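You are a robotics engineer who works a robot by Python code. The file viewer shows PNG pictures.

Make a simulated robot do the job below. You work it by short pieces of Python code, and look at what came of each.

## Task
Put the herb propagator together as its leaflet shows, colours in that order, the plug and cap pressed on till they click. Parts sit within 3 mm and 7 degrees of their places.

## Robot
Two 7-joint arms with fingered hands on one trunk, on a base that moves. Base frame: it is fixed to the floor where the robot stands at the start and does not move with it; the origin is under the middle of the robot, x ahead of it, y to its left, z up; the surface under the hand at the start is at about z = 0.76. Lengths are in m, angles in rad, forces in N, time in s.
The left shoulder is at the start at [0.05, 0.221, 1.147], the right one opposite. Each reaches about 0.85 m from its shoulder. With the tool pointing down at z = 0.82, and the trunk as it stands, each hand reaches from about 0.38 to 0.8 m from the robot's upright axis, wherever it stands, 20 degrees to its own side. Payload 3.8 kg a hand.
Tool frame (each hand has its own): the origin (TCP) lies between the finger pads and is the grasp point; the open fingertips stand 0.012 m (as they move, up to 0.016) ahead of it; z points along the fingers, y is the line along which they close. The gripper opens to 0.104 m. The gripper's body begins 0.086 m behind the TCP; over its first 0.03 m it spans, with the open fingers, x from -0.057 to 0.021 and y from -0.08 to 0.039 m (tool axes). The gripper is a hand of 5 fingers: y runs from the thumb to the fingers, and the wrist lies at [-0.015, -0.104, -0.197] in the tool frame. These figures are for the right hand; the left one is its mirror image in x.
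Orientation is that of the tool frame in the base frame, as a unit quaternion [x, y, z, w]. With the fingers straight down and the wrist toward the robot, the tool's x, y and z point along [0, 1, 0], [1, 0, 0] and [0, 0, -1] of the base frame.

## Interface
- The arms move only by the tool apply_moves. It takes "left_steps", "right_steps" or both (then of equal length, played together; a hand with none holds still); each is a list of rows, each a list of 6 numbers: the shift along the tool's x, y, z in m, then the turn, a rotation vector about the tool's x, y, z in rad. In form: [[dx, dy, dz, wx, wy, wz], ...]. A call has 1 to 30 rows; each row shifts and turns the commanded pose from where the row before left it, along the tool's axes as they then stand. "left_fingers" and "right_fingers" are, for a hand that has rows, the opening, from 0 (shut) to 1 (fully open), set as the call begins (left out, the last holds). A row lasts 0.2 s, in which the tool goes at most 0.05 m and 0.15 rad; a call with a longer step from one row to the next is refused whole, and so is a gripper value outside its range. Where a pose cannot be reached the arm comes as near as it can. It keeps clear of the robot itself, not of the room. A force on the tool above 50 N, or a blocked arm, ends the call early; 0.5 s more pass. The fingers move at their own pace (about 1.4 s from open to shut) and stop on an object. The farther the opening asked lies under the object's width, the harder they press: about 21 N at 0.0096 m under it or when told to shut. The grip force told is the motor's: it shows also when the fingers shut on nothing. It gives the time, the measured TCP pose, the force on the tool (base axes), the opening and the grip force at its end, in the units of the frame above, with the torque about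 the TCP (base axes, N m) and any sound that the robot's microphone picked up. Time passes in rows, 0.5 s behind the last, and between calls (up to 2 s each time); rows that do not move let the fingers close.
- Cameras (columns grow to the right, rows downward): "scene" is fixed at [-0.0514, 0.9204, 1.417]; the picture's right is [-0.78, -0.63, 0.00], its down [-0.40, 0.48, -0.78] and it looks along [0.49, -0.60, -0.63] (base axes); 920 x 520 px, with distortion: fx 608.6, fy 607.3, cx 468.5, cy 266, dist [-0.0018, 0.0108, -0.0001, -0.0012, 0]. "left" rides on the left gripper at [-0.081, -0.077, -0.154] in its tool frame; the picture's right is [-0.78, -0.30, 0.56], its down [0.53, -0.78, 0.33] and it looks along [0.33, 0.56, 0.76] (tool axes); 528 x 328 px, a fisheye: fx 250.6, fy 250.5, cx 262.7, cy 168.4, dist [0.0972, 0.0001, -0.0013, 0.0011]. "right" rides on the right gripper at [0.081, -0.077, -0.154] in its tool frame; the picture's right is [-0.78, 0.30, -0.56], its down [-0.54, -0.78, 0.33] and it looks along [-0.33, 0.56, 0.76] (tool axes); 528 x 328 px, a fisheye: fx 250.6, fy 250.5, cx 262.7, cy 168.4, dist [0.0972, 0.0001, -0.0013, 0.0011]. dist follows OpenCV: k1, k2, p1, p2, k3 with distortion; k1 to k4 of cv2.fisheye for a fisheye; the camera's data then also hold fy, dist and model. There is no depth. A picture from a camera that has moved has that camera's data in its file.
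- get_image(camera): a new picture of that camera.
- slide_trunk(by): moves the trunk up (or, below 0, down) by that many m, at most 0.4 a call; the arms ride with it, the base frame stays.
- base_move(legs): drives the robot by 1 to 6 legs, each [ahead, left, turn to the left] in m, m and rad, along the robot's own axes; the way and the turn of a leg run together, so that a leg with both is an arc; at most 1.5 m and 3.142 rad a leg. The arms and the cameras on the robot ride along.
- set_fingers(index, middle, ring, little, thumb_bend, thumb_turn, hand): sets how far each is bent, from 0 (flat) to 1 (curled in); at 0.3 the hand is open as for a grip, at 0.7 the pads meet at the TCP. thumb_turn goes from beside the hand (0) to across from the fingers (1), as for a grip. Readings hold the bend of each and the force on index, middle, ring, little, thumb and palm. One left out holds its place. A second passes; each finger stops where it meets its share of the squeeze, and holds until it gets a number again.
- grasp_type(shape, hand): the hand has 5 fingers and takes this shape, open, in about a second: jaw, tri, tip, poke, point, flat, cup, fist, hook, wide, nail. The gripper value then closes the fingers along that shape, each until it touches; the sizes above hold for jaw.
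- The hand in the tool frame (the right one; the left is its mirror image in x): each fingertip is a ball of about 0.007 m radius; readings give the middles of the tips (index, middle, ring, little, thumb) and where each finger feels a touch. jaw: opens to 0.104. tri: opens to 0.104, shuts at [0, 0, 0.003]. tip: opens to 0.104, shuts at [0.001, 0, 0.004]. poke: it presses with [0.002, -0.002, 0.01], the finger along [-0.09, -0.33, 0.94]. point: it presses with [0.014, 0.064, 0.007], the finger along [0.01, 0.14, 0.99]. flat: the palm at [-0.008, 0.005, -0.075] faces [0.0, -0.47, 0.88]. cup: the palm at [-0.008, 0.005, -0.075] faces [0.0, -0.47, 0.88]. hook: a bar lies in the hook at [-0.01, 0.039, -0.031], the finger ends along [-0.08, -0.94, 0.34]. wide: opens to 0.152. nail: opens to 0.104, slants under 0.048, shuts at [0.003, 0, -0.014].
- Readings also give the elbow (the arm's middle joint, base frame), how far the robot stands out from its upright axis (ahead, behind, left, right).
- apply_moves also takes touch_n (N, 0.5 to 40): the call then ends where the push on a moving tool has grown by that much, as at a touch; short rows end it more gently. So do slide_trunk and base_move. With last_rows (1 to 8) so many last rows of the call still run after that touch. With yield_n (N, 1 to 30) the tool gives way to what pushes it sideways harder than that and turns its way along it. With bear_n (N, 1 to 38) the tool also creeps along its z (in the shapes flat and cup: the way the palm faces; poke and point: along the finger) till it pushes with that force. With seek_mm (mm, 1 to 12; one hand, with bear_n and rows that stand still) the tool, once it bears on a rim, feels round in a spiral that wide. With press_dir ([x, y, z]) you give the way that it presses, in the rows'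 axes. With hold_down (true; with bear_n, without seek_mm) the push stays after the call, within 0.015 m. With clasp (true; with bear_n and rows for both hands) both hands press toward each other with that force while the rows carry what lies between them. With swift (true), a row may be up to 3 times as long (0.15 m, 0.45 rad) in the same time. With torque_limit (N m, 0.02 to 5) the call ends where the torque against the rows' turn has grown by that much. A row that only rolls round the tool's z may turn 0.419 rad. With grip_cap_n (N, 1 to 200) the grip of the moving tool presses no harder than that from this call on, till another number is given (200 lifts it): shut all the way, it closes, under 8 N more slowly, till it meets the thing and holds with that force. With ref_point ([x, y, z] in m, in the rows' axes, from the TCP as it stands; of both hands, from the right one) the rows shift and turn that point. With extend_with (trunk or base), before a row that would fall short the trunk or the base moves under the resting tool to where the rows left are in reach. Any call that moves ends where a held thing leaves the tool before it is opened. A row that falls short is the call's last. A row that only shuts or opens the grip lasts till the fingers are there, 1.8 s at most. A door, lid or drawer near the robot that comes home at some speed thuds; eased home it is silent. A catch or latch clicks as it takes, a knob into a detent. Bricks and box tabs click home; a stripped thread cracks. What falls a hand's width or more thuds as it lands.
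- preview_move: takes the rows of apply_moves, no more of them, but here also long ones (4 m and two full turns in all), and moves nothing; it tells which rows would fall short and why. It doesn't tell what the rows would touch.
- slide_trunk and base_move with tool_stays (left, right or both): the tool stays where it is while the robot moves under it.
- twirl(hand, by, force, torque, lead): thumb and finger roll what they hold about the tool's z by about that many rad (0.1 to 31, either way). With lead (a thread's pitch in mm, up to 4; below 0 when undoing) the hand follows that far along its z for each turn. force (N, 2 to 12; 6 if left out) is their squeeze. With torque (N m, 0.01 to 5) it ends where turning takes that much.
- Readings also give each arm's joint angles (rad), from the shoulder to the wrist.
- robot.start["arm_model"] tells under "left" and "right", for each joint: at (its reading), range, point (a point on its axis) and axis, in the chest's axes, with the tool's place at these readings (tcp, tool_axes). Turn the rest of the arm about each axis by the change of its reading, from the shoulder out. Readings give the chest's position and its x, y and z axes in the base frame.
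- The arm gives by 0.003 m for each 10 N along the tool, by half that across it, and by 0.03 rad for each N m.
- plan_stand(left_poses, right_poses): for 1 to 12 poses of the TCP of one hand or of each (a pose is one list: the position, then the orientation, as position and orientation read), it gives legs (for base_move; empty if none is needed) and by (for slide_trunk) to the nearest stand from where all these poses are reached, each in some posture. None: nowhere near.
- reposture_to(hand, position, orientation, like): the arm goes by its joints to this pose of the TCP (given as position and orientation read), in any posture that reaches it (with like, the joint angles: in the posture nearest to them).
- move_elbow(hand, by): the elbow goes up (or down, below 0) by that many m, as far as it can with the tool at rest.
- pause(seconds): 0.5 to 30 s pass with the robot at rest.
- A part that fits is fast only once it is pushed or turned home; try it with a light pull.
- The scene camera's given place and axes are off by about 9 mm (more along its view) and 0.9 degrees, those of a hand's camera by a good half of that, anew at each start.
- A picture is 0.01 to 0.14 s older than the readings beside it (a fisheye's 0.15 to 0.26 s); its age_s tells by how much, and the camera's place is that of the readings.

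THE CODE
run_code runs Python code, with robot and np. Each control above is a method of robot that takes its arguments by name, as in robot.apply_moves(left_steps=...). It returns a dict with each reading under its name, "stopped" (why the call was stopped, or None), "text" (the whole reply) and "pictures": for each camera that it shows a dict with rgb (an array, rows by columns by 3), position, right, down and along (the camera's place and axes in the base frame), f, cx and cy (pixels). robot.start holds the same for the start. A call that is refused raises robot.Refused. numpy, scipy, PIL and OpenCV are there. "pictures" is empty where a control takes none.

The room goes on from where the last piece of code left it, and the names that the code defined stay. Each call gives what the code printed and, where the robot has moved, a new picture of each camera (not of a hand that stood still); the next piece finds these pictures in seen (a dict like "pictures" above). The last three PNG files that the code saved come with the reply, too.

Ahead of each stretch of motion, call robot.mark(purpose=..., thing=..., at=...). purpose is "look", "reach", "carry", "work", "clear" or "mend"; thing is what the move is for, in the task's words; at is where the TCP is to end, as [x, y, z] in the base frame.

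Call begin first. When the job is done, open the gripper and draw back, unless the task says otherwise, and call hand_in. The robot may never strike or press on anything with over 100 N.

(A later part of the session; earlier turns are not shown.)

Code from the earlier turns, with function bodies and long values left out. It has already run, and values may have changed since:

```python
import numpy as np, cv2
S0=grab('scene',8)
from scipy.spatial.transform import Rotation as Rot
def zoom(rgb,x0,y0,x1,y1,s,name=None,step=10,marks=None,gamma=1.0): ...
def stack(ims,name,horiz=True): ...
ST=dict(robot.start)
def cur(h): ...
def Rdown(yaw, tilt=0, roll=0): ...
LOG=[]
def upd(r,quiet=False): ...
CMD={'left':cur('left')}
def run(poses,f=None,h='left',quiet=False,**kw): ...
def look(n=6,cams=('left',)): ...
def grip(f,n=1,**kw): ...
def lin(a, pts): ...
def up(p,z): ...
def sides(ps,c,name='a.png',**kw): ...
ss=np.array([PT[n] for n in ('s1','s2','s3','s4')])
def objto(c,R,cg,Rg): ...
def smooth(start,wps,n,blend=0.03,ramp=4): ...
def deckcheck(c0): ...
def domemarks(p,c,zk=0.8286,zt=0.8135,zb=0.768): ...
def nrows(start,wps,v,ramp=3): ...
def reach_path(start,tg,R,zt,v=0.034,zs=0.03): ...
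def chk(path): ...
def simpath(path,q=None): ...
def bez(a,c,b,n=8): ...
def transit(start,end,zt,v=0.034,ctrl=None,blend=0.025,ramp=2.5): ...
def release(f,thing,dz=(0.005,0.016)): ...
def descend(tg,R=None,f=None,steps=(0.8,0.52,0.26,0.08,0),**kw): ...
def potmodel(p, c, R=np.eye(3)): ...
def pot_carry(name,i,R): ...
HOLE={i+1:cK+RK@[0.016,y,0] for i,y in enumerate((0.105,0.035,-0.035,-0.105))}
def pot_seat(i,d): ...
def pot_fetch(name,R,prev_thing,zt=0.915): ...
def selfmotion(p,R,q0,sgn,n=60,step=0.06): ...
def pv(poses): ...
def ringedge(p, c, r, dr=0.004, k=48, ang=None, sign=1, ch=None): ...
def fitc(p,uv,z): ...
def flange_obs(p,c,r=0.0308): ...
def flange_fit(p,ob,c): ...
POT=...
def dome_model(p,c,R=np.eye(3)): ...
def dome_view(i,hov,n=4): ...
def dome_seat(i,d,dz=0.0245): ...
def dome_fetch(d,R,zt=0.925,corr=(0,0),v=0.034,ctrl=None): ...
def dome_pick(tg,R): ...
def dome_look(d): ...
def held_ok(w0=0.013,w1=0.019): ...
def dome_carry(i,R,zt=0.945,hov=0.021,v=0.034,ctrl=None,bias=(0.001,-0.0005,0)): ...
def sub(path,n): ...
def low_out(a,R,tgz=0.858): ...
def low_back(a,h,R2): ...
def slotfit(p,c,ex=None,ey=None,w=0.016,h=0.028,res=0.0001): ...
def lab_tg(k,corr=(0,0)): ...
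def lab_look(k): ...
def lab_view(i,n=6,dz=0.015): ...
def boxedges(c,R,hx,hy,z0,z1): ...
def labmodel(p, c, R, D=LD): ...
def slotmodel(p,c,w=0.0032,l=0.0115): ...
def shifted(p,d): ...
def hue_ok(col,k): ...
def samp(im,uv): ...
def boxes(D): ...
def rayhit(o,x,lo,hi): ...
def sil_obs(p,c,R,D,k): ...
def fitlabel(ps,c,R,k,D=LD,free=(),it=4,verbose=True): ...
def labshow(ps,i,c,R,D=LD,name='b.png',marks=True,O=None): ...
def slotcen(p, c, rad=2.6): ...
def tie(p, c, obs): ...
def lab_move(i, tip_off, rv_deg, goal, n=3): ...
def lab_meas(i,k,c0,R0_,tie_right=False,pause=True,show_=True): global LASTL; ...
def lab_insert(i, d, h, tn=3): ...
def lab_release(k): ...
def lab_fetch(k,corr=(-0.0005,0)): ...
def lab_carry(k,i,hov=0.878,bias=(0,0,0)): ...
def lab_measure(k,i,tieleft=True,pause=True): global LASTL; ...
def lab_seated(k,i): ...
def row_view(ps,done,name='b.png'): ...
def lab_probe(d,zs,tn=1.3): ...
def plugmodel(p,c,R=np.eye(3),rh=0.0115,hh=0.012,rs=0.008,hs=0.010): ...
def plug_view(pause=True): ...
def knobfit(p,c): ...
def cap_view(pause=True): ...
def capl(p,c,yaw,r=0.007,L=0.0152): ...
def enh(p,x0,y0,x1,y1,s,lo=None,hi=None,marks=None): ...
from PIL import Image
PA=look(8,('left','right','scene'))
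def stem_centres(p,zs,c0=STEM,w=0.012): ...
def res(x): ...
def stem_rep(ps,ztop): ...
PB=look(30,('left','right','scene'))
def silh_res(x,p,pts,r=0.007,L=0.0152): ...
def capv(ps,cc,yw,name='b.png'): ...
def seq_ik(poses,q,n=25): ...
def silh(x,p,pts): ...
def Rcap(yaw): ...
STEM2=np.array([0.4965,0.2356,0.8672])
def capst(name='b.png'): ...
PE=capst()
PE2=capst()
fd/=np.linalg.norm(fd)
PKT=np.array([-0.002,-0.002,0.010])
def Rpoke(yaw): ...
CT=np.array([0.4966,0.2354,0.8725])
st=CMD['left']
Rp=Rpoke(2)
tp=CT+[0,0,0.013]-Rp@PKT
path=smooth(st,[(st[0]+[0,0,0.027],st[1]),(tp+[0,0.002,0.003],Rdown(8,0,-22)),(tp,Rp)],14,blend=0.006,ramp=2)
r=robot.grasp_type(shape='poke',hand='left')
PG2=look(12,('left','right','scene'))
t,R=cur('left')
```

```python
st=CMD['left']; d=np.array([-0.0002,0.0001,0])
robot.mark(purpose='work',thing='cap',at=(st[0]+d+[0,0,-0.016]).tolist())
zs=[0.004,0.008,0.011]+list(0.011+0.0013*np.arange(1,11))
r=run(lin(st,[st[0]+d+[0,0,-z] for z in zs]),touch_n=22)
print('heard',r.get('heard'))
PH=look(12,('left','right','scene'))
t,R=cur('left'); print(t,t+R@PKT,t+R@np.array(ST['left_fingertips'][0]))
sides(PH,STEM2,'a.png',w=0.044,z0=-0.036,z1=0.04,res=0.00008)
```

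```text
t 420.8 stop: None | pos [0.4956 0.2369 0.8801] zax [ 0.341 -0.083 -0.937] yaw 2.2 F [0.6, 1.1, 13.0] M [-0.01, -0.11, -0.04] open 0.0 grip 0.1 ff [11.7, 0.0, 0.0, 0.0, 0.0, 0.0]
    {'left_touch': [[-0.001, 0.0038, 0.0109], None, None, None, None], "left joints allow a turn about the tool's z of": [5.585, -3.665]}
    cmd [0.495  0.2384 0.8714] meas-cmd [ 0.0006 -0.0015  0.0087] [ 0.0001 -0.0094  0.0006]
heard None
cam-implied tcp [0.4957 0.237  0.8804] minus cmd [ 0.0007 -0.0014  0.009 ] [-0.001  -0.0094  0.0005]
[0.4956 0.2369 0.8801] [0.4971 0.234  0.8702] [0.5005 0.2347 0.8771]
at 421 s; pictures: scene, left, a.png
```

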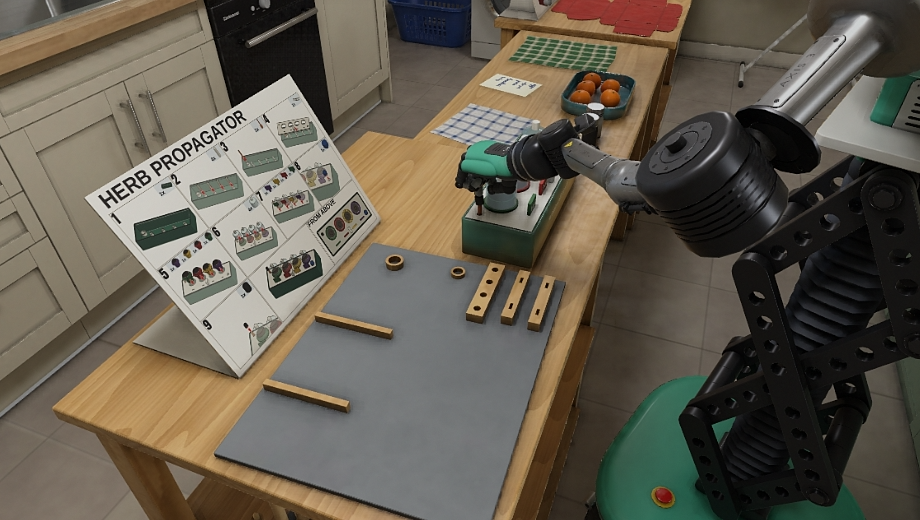

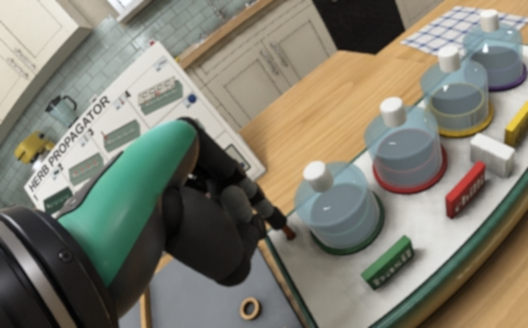

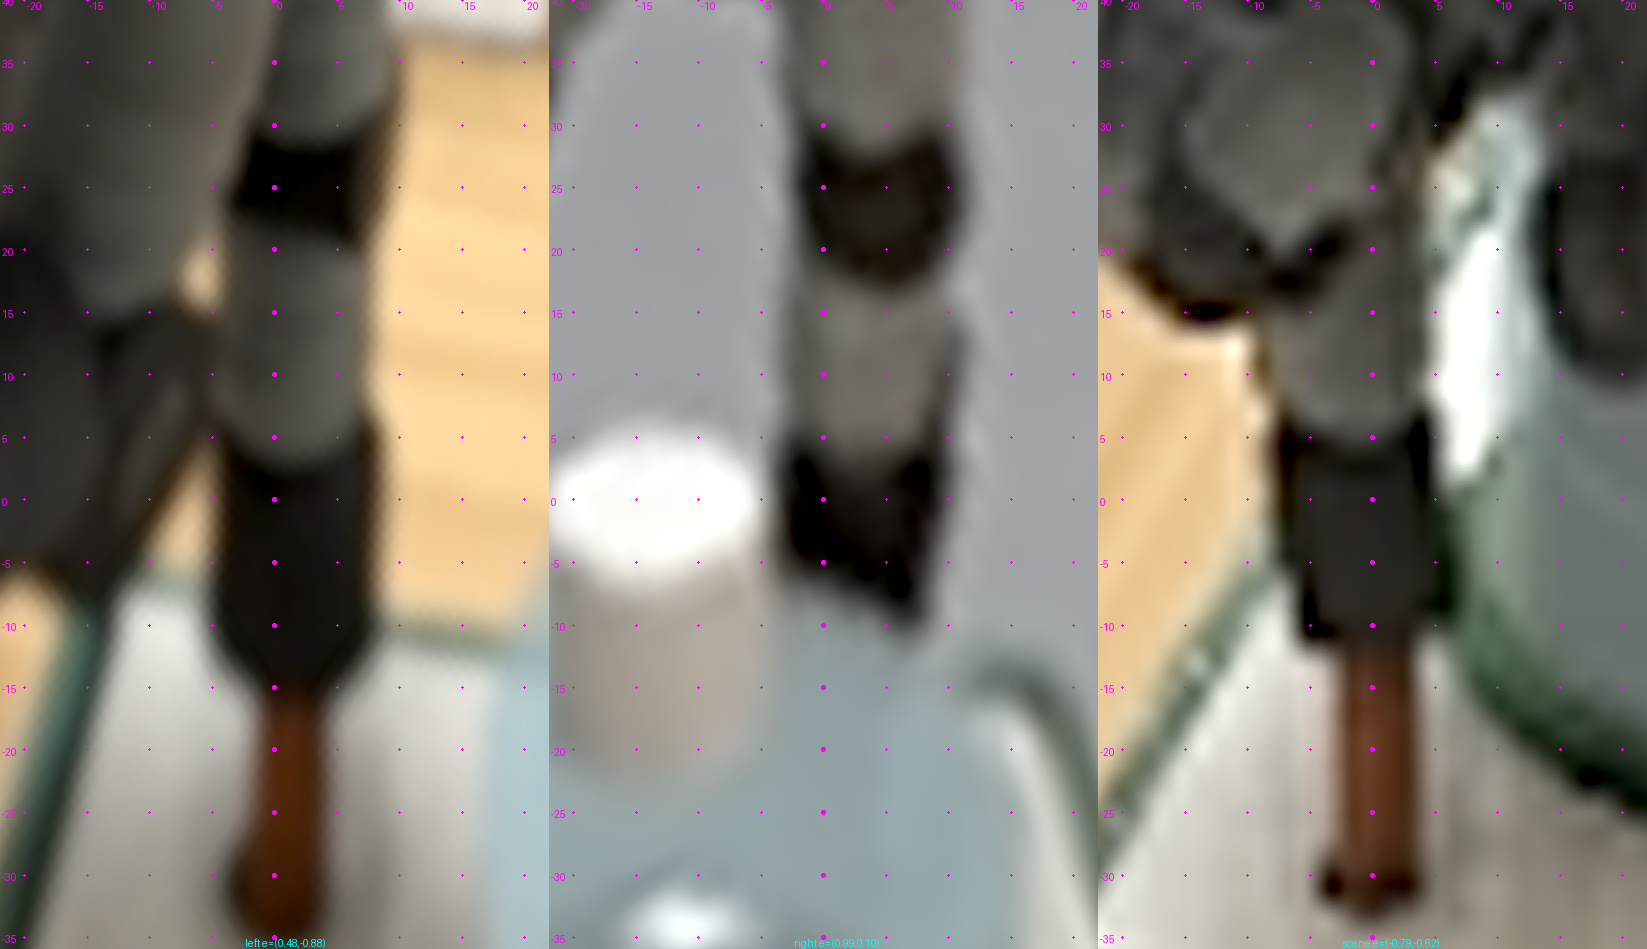

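```python
tipT=np.array([-0.0026,0.0005,0.0031])
Rp2=Rp@Rot.from_euler('x',6,degrees=True).as_matrix(); print(Rp2[:,2],Rp[:,2])
def pk(x,y,z): return (np.array([x,y,z])-Rp2@tipT,Rp2)
st=CMD['left']
robot.mark(purpose='mend',thing='cap',at=pk(0.494,0.2355,0.878)[0].tolist())
path=[st,(st[0]+[0,-0.0003,0.007],st[1]),(st[0]+[0,-0.0003,0.0145],st[1]),pk(0.4942,0.2354,0.8845),pk(0.4942,0.2354,0.882)]
r=run(path)
upd(robot.pause(seconds=0.5),True)
PH=look(12,('left','right','scene'))
t,R=cur('left'); print(t,t+R@np.array(ST['left_fingertips'][0]),ST['left_fingertips'][0],ST['left_mean force'])
sides(PH,STEM2,'a.png',w=0.044,z0=-0.036,z1=0.04,res=0.00008)
```

```text
[ 0.2313 -0.0862 -0.9691] [ 0.3317 -0.0829 -0.9397]
t 421.9 stop: None | pos [0.4922 0.2377 0.8859] zax [ 0.233 -0.083 -0.969] yaw 1.2 F [0.2, 0.0, -0.4] M [0.04, 0.01, -0.01] open 0.0 grip 0.0 ff [0.0, 0.0, 0.0, 0.0, 0.1, 0.1]
    {"left joints allow a turn about the tool's z of": [0.524, -2.793]}
    cmd [0.493  0.2382 0.8847] meas-cmd [-0.0008 -0.0005  0.0012] [ 0.0045 -0.0024 -0.0045]
cam-implied tcp [0.494  0.237  0.8855] minus cmd [ 0.0011 -0.0013  0.0009] [ 0.0012 -0.0033 -0.0034]
[0.4924 0.2376 0.8858] [0.4906 0.2349 0.8837] [-0.0025, -0.0023, 0.0018] [-0.25, 0.11, 0.08]
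at 422 s; pictures: scene, left, a.png
```

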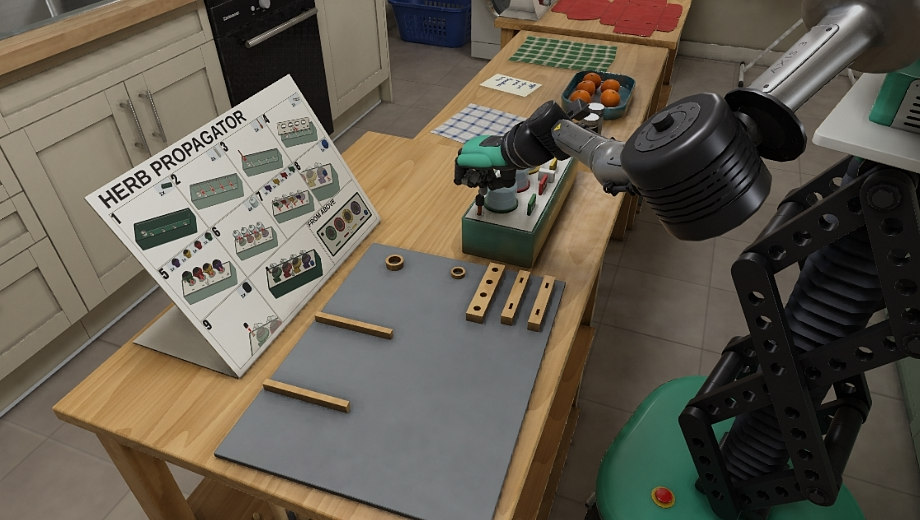

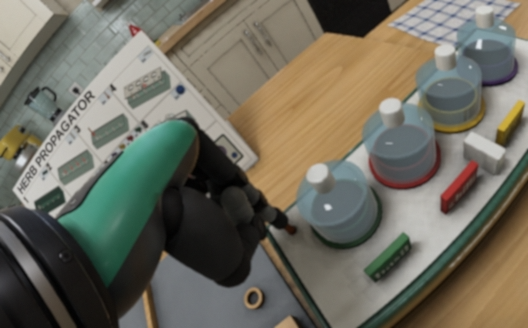

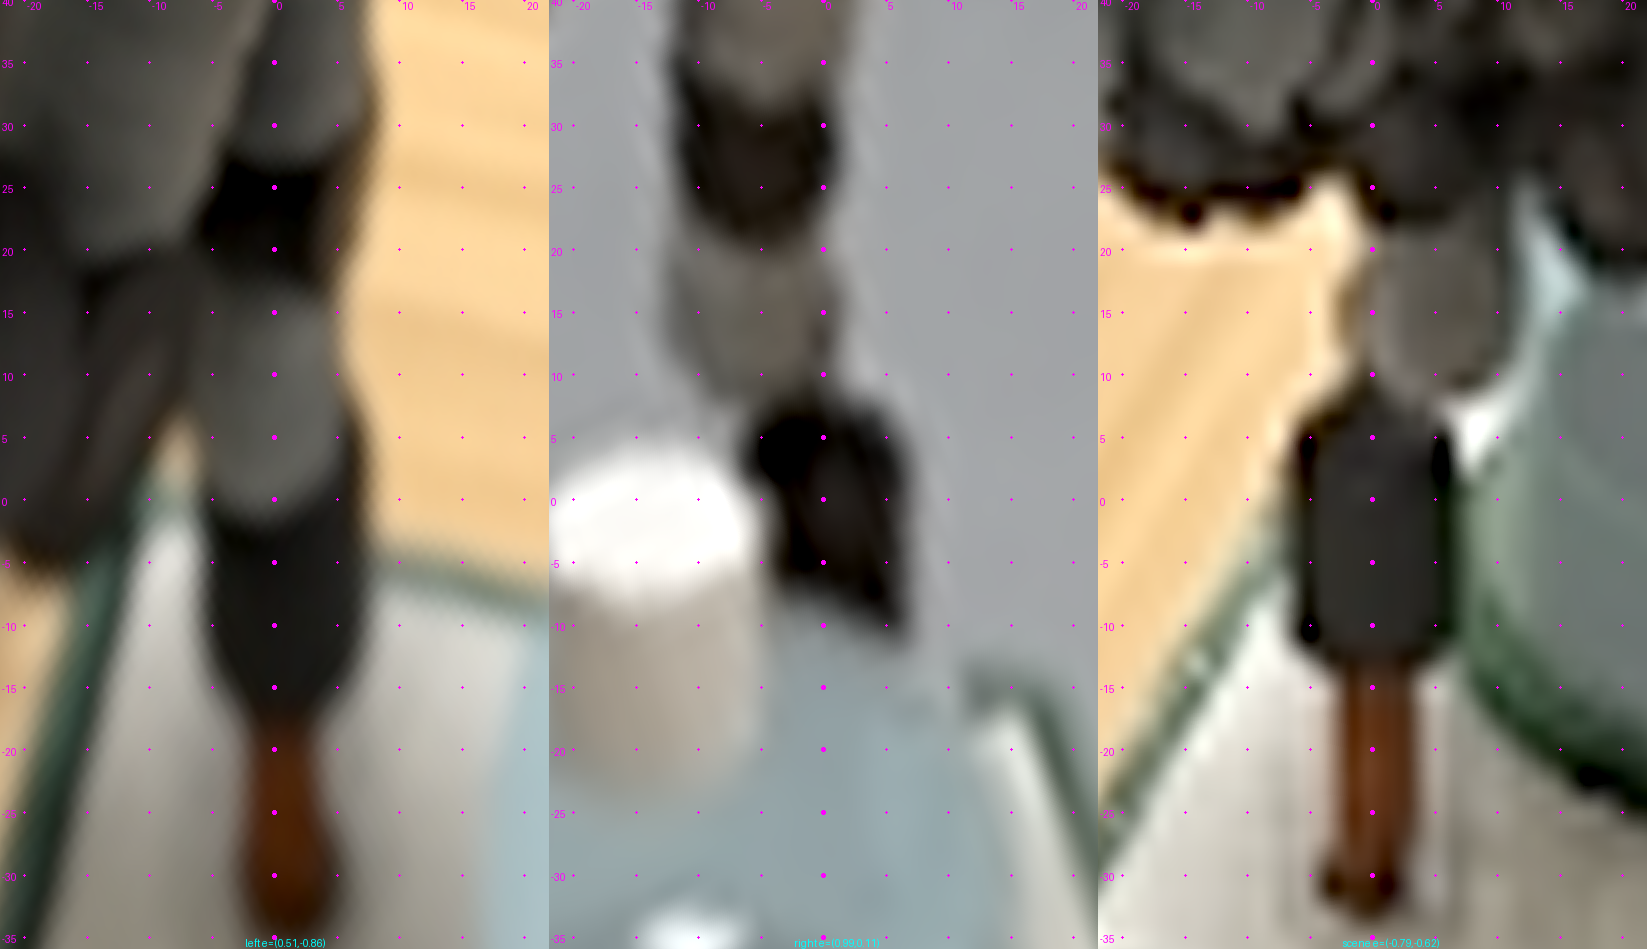

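```python
st=CMD['left']; b=st[0]+[0.0030,0.0008,0]
robot.mark(purpose='work',thing='cap',at=(b+[-0.002,0,-0.006]).tolist())
pts=[b+[0,0,-0.0005],b+[0,0,-0.003]]+[b+[-0.00035*k,0.0002*k,-0.003-0.0015*k] for k in range(1,8)]
r=run(lin(st,pts),touch_n=22)
print('heard',r.get('heard'))
def pv_():
    global PH
    PH=look(12,('left','right','scene'))
    t,R=cur('left'); T=ST['left_touch'][0]; print('tip',t+R@np.array(ST['left_fingertips'][0]),ST['left_fingertips'][0],'touch',None if T is None else t+R@np.array(T),ST['left_bend'])
    sides(PH,STEM2,'a.png',w=0.044,z0=-0.036,z1=0.04,res=0.00008)
pv_()
```

```text
t 424.7 stop: None | pos [0.4938 0.2395 0.8819] zax [ 0.247 -0.085 -0.965] yaw 1.4 F [-1.9, -1.3, 16.3] M [-0.04, -0.11, -0.01] open 0.0 grip 0.2 ff [16.6, 0.1, 0.0, 0.0, 0.0, 0.0]
    {'left_touch': [[-0.0008, 0.0034, 0.0108], None, None, None, None], "left joints allow a turn about the tool's z of": [0.524, -3.316], 'heard': 'snap'}
    cmd [0.4935 0.2404 0.8712] meas-cmd [ 0.0003 -0.0009  0.0107] [ 0.0015 -0.0169 -0.0028]
heard snap
cam-implied tcp [0.496  0.2382 0.8818] minus cmd [ 0.0025 -0.0022  0.0107] [-0.0001 -0.0167 -0.0048]
tip [0.4959 0.238  0.8799] [-0.0013, 0.0015, 0.0026] touch [0.4998 0.2379 0.8724] [0.71, 0.93, 0.95, 0.96, 1.0, 1.0]
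at 425 s; pictures: scene, left, a.png
```

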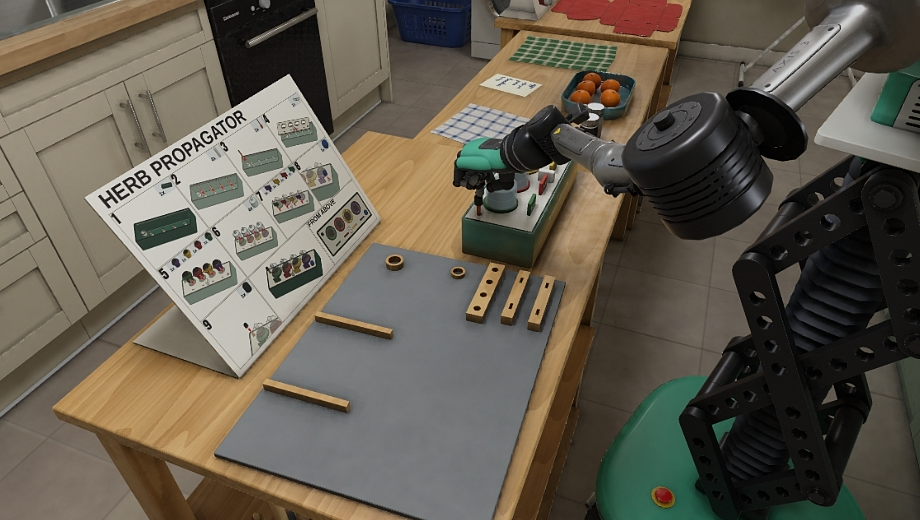

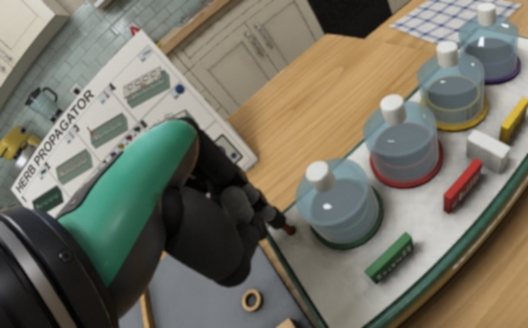

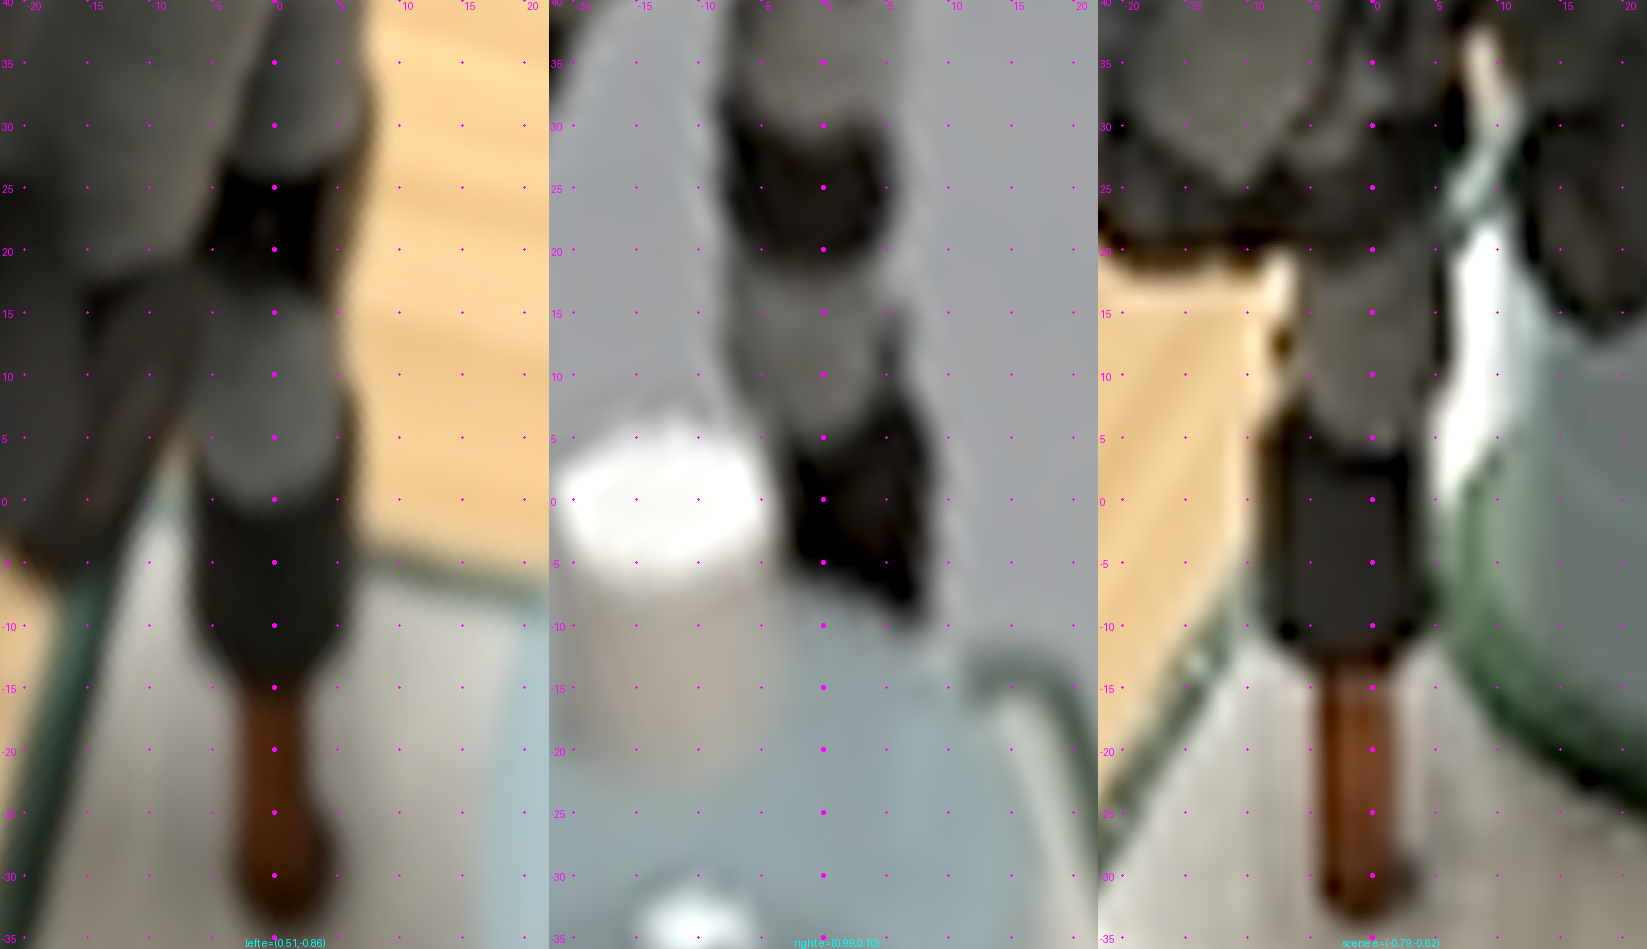

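```python
st=CMD['left']
end=np.array([0.470,0.300,0.960]); Re=Rdown(8,10,-5)
robot.mark(purpose='clear',thing='cap',at=end.tolist())
p1=st[0]+[0.0003,-0.0016,0.011]
pre=lin(st,[st[0]+[0.0,-0.0008,0.004],st[0]+[0.0001,-0.0014,0.008],p1,p1+[0,0,0.005]])
path=pre+smooth(pre[-1],[(p1+[0,0,0.035],st[1]),(end,Re)],7,blend=0.015,ramp=2)[1:]
assert chk(path); simpath(path)
r=run(path); print(r.get('heard'))
upd(robot.pause(seconds=0.5),True)
PZ=look(20,('left','right','scene'))
sides(PZ,STEM2,'a.png',w=0.044,z0=-0.036,z1=0.02,res=0.00008)
row_view(PZ,(1,2,3,4))
for i in (1,2,3,4):
    print(i,HOLE[i][:2],[(p['cam'],knobfit(p,POT[i])[0].round(4)) for p in PZ])
```

```text
11 rows, max 0.021 every row is in reach
max joint step [0.02 0.06 0.01 0.05 0.05 0.03 0.02] j4 max 2.02 end [ 0.49  1.29 -0.95  2.02  0.35 -0.79  1.29]
t 427.4 stop: None | pos [0.4707 0.3003 0.9598] zax [ 0.186 -0.065 -0.98 ] yaw 7.9 F [0.0, -0.2, -0.2] M [0.03, -0.01, 0.01] open 0.0 grip 0.0 ff [0.1, 0.1, 0.1, 0.1, 0.0, 0.0]
    {"left joints allow a turn about the tool's z of": [0.524, -2.269]}
    cmd [0.47 0.3  0.96] meas-cmd [ 0.0007  0.0003 -0.0002] [-0.0028 -0.0029 -0.0028]
None
cam-implied tcp [0.4702 0.299  0.9588] minus cmd [ 0.0002 -0.001  -0.0012] [-0.0016 -0.0026 -0.0026]
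1 [0.4888 0.1866] [('left', array([0.4883, 0.1851, 0.0077])), ('right', array([0.4895, 0.1838, 0.0078])), ('scene', array([0.4892, 0.1863, 0.0081]))]
2 [0.5105 0.12  ] [('left', array([0.5106, 0.1194, 0.0087])), ('right', array([0.5099, 0.1189, 0.0076])), ('scene', array([0.5103, 0.1207, 0.0082]))]
3 [0.5322 0.0535] [('left', array([0.5326, 0.0549, 0.0084])), ('right', array([0.5328, 0.054 , 0.0076])), ('scene', array([0.5334, 0.0545, 0.0083]))]
4 [ 0.5538 -0.0131] [('left', array([ 43.831 , -26.8718,  50.9441])), ('right', array([ 0.554 , -0.0111,  0.0076])), ('scene', array([ 0.5523, -0.0129,  0.0088]))]
at 428 s; pictures: scene, left, a.png, b.png
```

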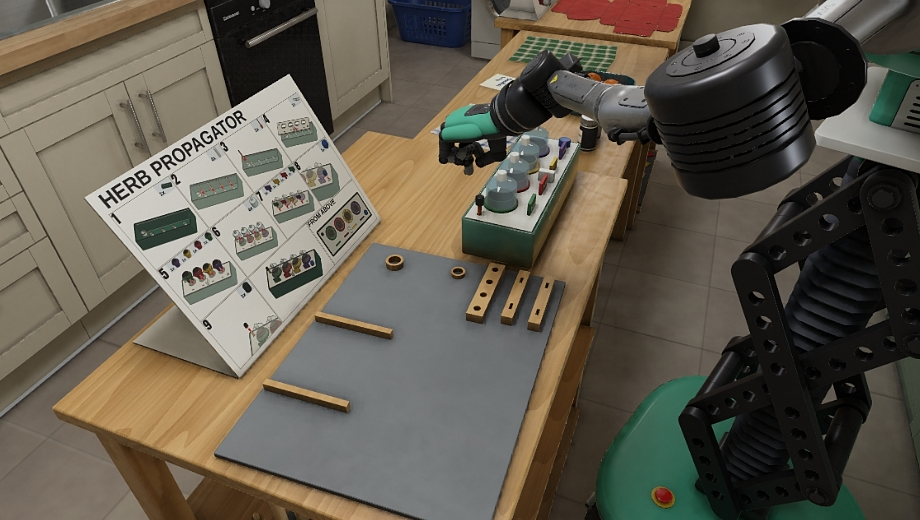

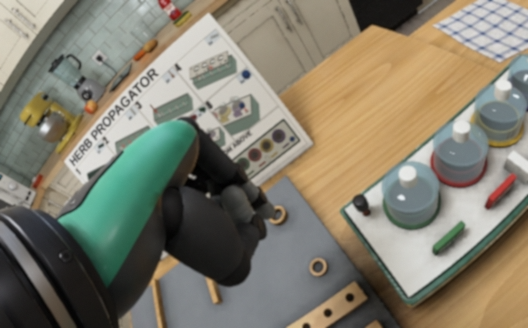

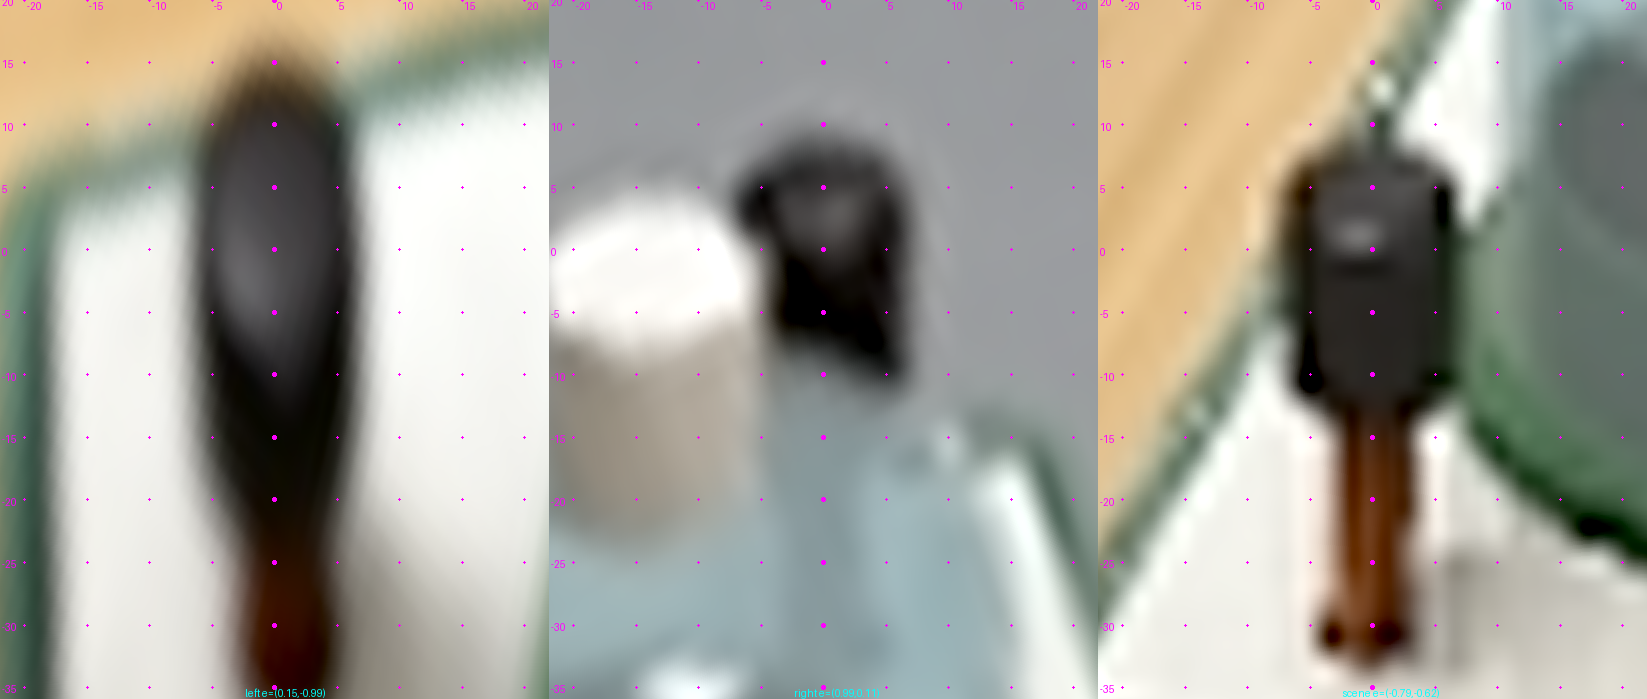

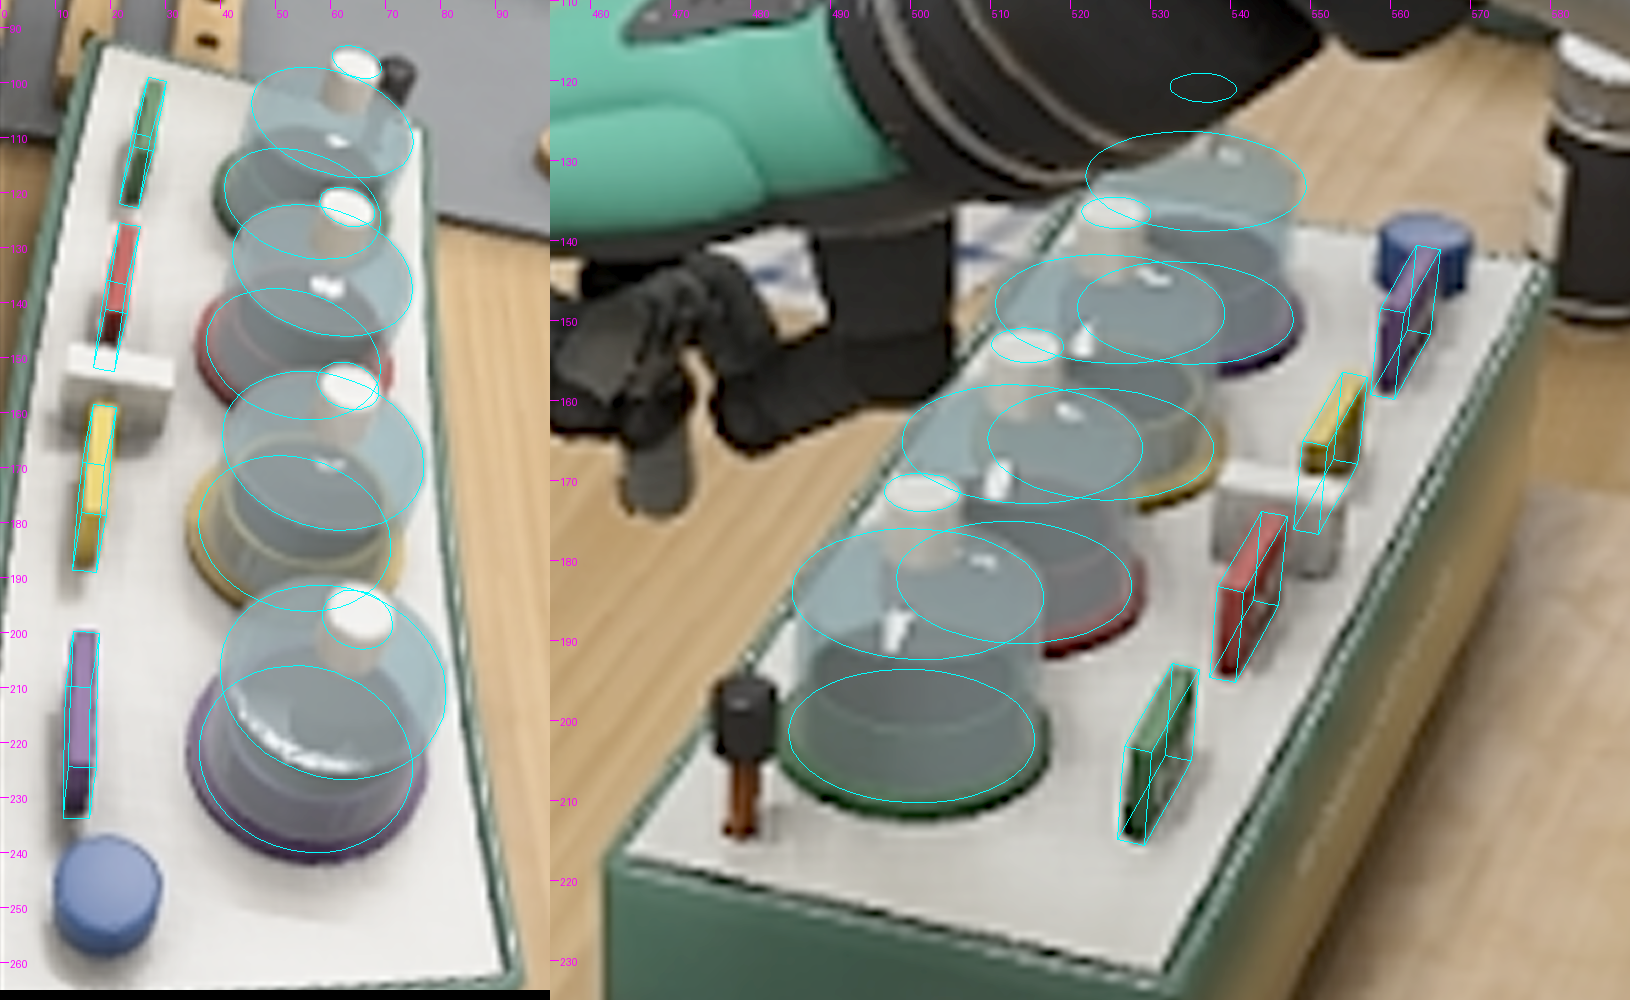

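```python
for k,v in list(globals().items()):
    if k.startswith('_'): continue
    try:
        if isinstance(v,dict) and len(v)<=6 and all(isinstance(x,np.ndarray) and x.size<=3 for x in v.values()) and len(v)>=3: print(k,{a:b.round(4).tolist() for a,b in v.items()})
        elif isinstance(v,np.ndarray) and v.ndim==2 and v.shape[0] in(4,5) and v.shape[1] in(2,3) and np.abs(v).max()<1: print(k,v.round(4).tolist())
    except Exception: pass
for nm in ['PG','PGreen','PPlug','PCap','PA','PB','PC','PD','PE','PZ']:
    for p in globals()[nm]:
        if p['cam']!='right': continue
        o=[]
        for i in (3,4):
            k_=knobfit(p,POT[i])[0]; fl=flange_fit(p,flange_obs(p,POT[i]),POT[i])
            o+= [k_[:2].round(4),fl[0].round(4),((k_[:2]-fl[0][:2])*1000).round(1)]
        print(nm,*o)
```

```text
loc [[0.006, 0.059, 0.003], [-0.043, 0.057, -0.019], [0.0, -0.06, 0.002], [0.081, -0.077, -0.154]]
tips [[0.4406, 0.2841, 0.8585], [0.4348, 0.3011, 0.8589], [0.4061, 0.3088, 0.9189], [0.4017, 0.3188, 0.9246], [0.4009, 0.2806, 0.8593]]
hs [[0.4612, 0.6893, 0.7917], [0.4868, 0.6241, 0.7917], [0.5123, 0.5589, 0.7917], [0.5376, 0.4937, 0.7918]]
ss [[0.488, 0.1865, 0.7844], [0.5101, 0.1201, 0.7844], [0.5322, 0.0535, 0.7845], [0.5543, -0.0127, 0.7844]]
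HOLE {1: [0.4888, 0.1866, 0.8363], 2: [0.5105, 0.12, 0.8363], 3: [0.5322, 0.0535, 0.8363], 4: [0.5538, -0.0131, 0.8363]}
SL {1: [0.4355, 0.1692, 0.8363], 2: [0.4572, 0.1027, 0.8363], 3: [0.4789, 0.0361, 0.8363], 4: [0.5006, -0.0304, 0.8363]}
LB {'green': [0.3709, 0.2831, 0.8103], 'red': [0.3474, 0.3435, 0.8103], 'yellow': [0.3079, 0.3281, 0.8103], 'purple': [0.3321, 0.2677, 0.8103]}
POT {1: [0.4889, 0.186, 0.8363], 2: [0.51, 0.1191, 0.8363], 3: [0.5319, 0.0541, 0.8363], 4: [0.554, -0.0138, 0.8363]}
TIE {(1, 'right'): [0.0002, 0.0001, 0.0001], (1, 'scene'): [0.0, 0.0001, -0.0001], (2, 'right'): [0.0002, 0.0002, 0.0002], (2, 'scene'): [-0.0002, -0.0002, 0.0002], (3, 'right'): [0.0004, -0.0001, -0.0001], (3, 'scene'): [-0.0001, 0.0, -0.0001]}
PG [0.5326 0.0546] [0.5319 0.0547 0.031 ] [ 0.7 -0.1] [ 0.553  -0.0137] [ 0.5534 -0.0127  0.0309] [-0.4 -1. ]
PGreen [0.5324 0.0544] [0.5318 0.0546 0.031 ] [ 0.6 -0.2] [ 0.5527 -0.0139] [ 0.5531 -0.0129  0.0309] [-0.4 -1. ]
PPlug [0.5325 0.0549] [0.5317 0.0549 0.031 ] [0.7 0. ] [ 0.5528 -0.0135] [ 0.5532 -0.0125  0.0309] [-0.4 -1. ]
PCap [0.5325 0.0545] [0.5318 0.0547 0.031 ] [ 0.7 -0.2] [ 0.554  -0.0108] [ 0.5537 -0.0114  0.0308] [0.3 0.6]
PA [0.5323 0.0544] [0.5315 0.0541 0.0312] [0.8 0.3] [ 0.5537 -0.0114] [ 0.5535 -0.0124  0.031 ] [0.2 1. ]
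PB [0.5322 0.0544] [0.5314 0.0543 0.0312] [0.8 0.2] [ 0.5536 -0.0114] [ 0.5534 -0.0124  0.031 ] [0.2 1. ]
PC [0.5323 0.0544] [0.5315 0.0542 0.0312] [0.8 0.2] [ 0.5537 -0.0113] [ 0.5535 -0.0123  0.031 ] [0.2 1. ]
PD [0.5323 0.0544] [0.5315 0.0542 0.0312] [0.8 0.2] [ 0.5537 -0.0113] [ 0.5534 -0.0124  0.031 ] [0.2 1. ]
PE [0.5323 0.0544] [0.5314 0.0542 0.0312] [0.8 0.2] [ 0.5537 -0.0114] [ 0.5534 -0.0124  0.031 ] [0.2 1. ]
PZ [0.5328 0.054 ] [0.5321 0.0543 0.031 ] [ 0.7 -0.2] [ 0.554  -0.0111] [ 0.5539 -0.0119  0.0308] [0.1 0.8]
at 428 s; pictures: none, as the robot has not moved
```

```python
end=np.array([0.425,0.345,1.015])
robot.mark(purpose='clear',thing='herb propagator',at=end.tolist())
upd(robot.grasp_type(shape='jaw',hand='left'),True)
path=smooth(CMD['left'],[(end,Rdown(12,10,-3))],5,ramp=2)
assert chk(path)
r=run(path,f=1.0)
PZ=look(20,('left','right','scene'))
a=S0['rgb']; b=PZ[2]['rgb']
stack([Image.fromarray(a).resize((1380,780),Image.BICUBIC),Image.fromarray(b).resize((1380,780),Image.BICUBIC)],'a.png',horiz=False)
stack([zoom(PZ[2]['rgb'],450,105,600,275,6,gamma=0.7),zoom(PZ[2]['rgb'],255,185,385,305,8.5,gamma=0.9)],'b.png')
for i in (1,2,3,4):
    print(i,ss[i-1][:2].round(4),[(p['cam'],((knobfit(p,POT[i])[0][:2]-ss[i-1][:2])*1000).round(1)) for p in PZ[1:]])
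```

```text
5 rows, max 0.026 every row is in reach
t 430.3 stop: None | pos [0.425  0.344  1.0146] zax [ 0.184 -0.017 -0.983] yaw 11.9 F [0.2, -0.5, 0.6] M [0.0, 0.01, 0.0] open 0.0973 grip 0.1 ff [0.0, 0.0, 0.1, 0.0, 0.0, 0.0]
    {"left joints allow a turn about the tool's z of": [0.524, -2.094]}
    cmd [0.425 0.345 1.015] meas-cmd [ 0.     -0.001  -0.0004] [-0.0012 -0.0038 -0.0015]
cam-implied tcp [0.4254 0.3438 1.0147] minus cmd [ 0.0004 -0.0012 -0.0003] [-0.0031 -0.0027 -0.0027]
1 [0.488  0.1865] [('right', array([ 1.6, -2.7])), ('scene', array([ 1.3, -0.1]))]
2 [0.5101 0.1201] [('right', array([-0.1, -1.1])), ('scene', array([ 2.2, -1.2]))]
3 [0.5322 0.0535] [('right', array([0.5, 0.6])), ('scene', array([1.2, 1.1]))]
4 [ 0.5543 -0.0127] [('right', array([-0.3,  1.5])), ('scene', array([0.7, 1. ]))]
at 435 s; pictures: scene, left, a.png
```

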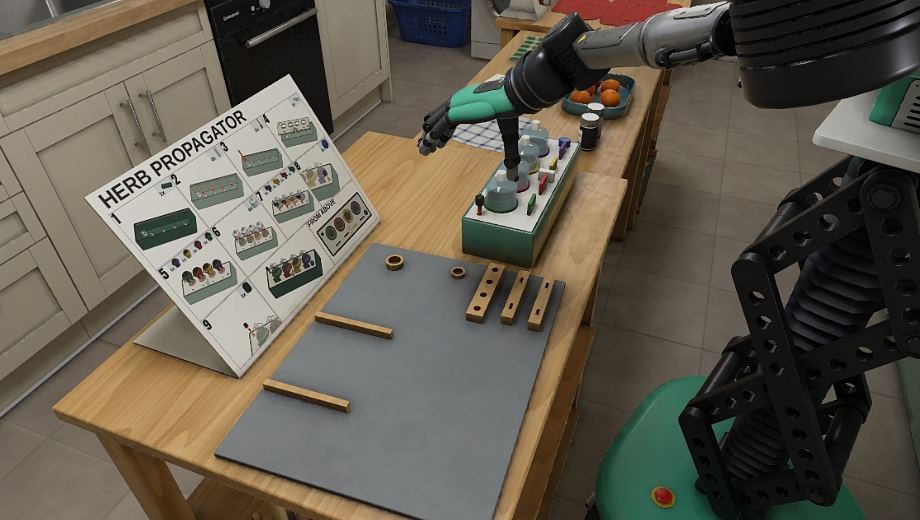

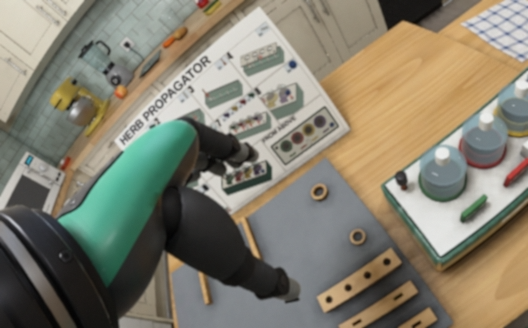

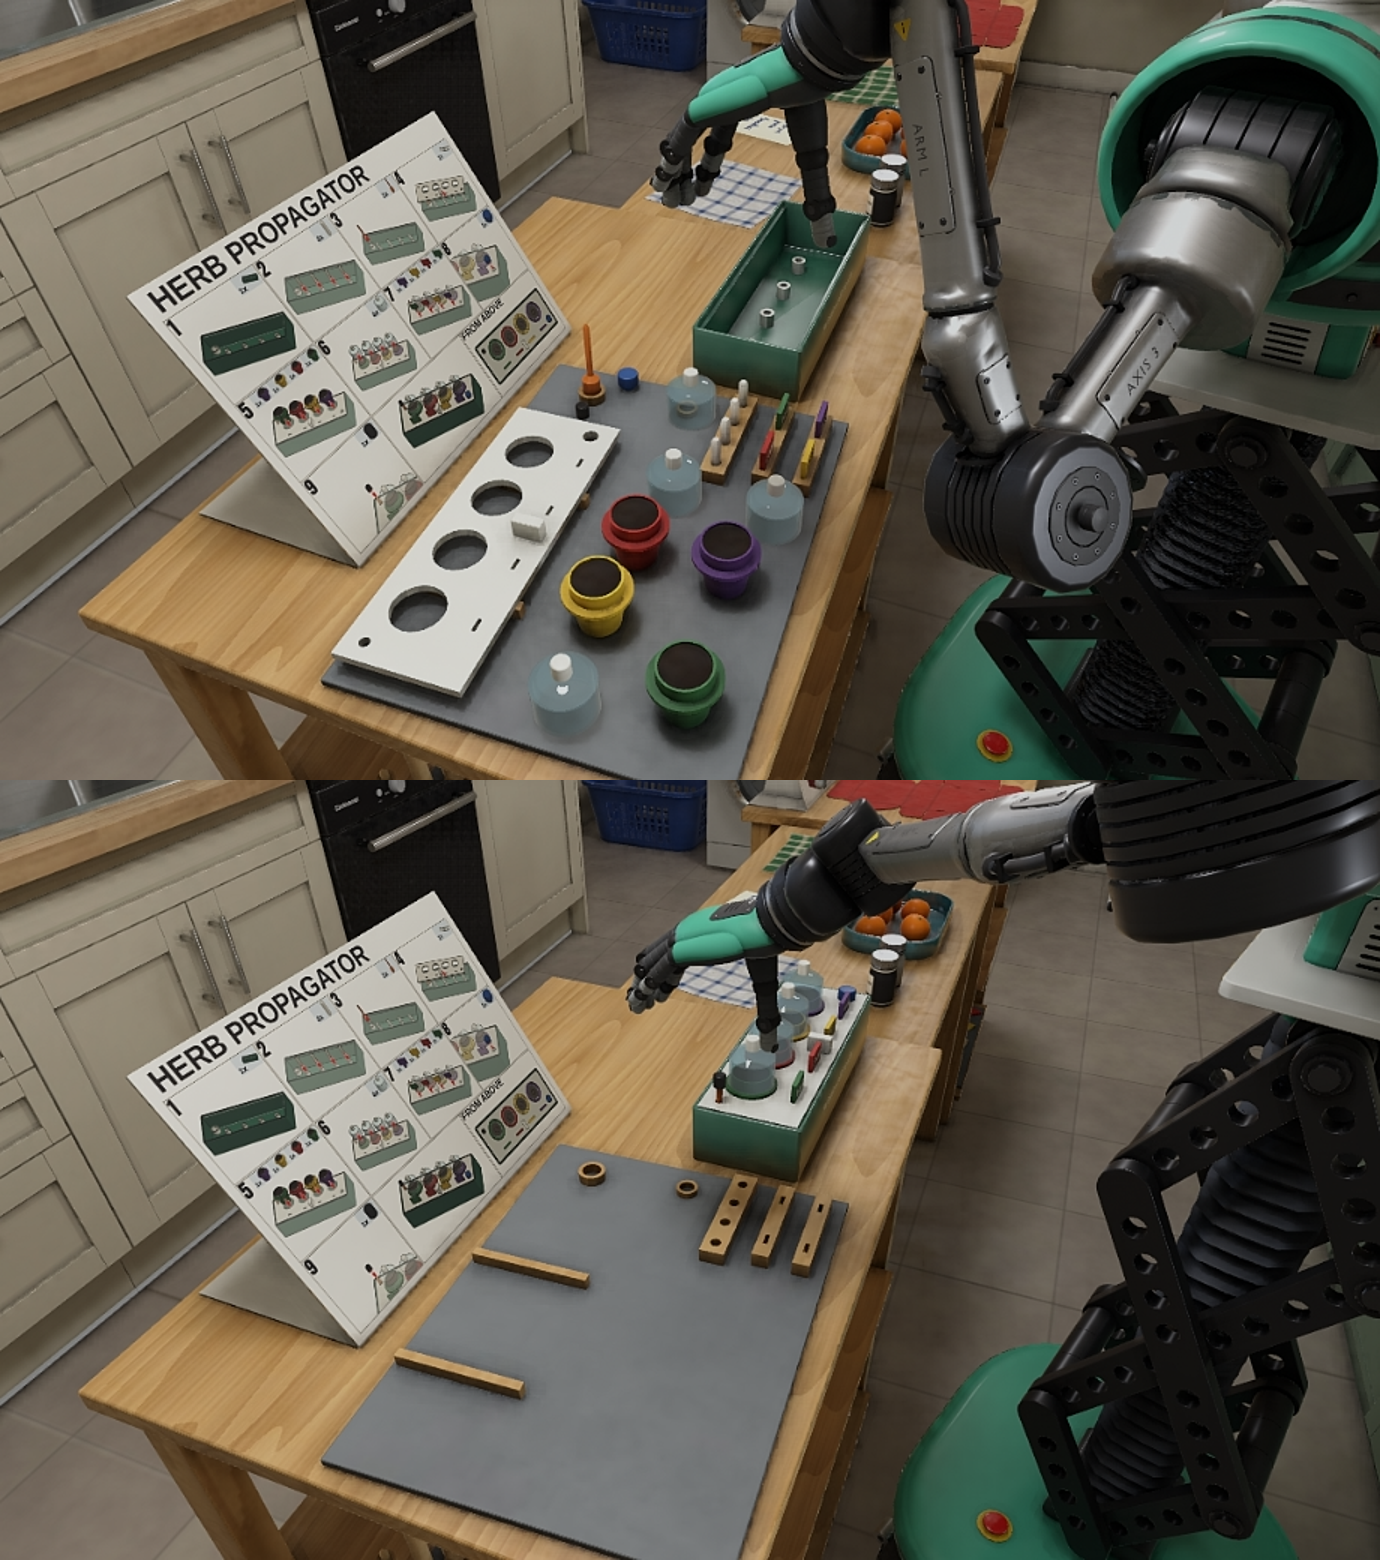

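```python
PY=look(20,('left',))
for nm,p in (('now',PY),('PE',PE[0]),('PE2',PE2[0]),('PG2',PG2[0]),('PB',PB[0]),('PA',PA[0])):
    k_=knobfit(p,POT[1])[0]; fl=flange_fit(p,flange_obs(p,POT[1]),POT[1])
    print(nm,'knob-socket',((k_[:2]-ss[0][:2])*1000).round(1),'flange-socket',((fl[0][:2]-ss[0][:2])*1000).round(1),'knob-flange',((k_[:2]-fl[0][:2])*1000).round(1))
m=sum([dome_model(PY,up(np.r_[ss[i][:2],0],0.8393)) for i in (0,1,2)],[])
stack([zoom(PY['rgb'],375,60,528,240,5.5,gamma=0.8,marks=m),zoom(PY['rgb'],260,90,350,180,11,gamma=0.9)],'a.png')
```

```text
cam-implied tcp [0.4254 0.3438 1.0147] minus cmd [ 0.0004 -0.0012 -0.0003] [-0.0031 -0.0027 -0.0027]
now knob-socket [ 0.6 -1. ] flange-socket [ 1.  -1.3] knob-flange [-0.5  0.3]
PE knob-socket [ 0.1 -0.8] flange-socket [ 0.4 -0.4] knob-flange [-0.3 -0.4]
PE2 knob-socket [ 0.1 -0.3] flange-socket [ 0.6 -0.7] knob-flange [-0.5  0.4]
PG2 knob-socket [-0.6 -1.4] flange-socket [ 0.2 -0.8] knob-flange [-0.8 -0.6]
PB knob-socket [-1.2 -2. ] flange-socket [ 0.6 -0.9] knob-flange [-1.8 -1.1]
PA knob-socket [-0.5 -1.1] flange-socket [-0.3 -0.2] knob-flange [-0.2 -0.9]
at 438 s; pictures: a.png
```

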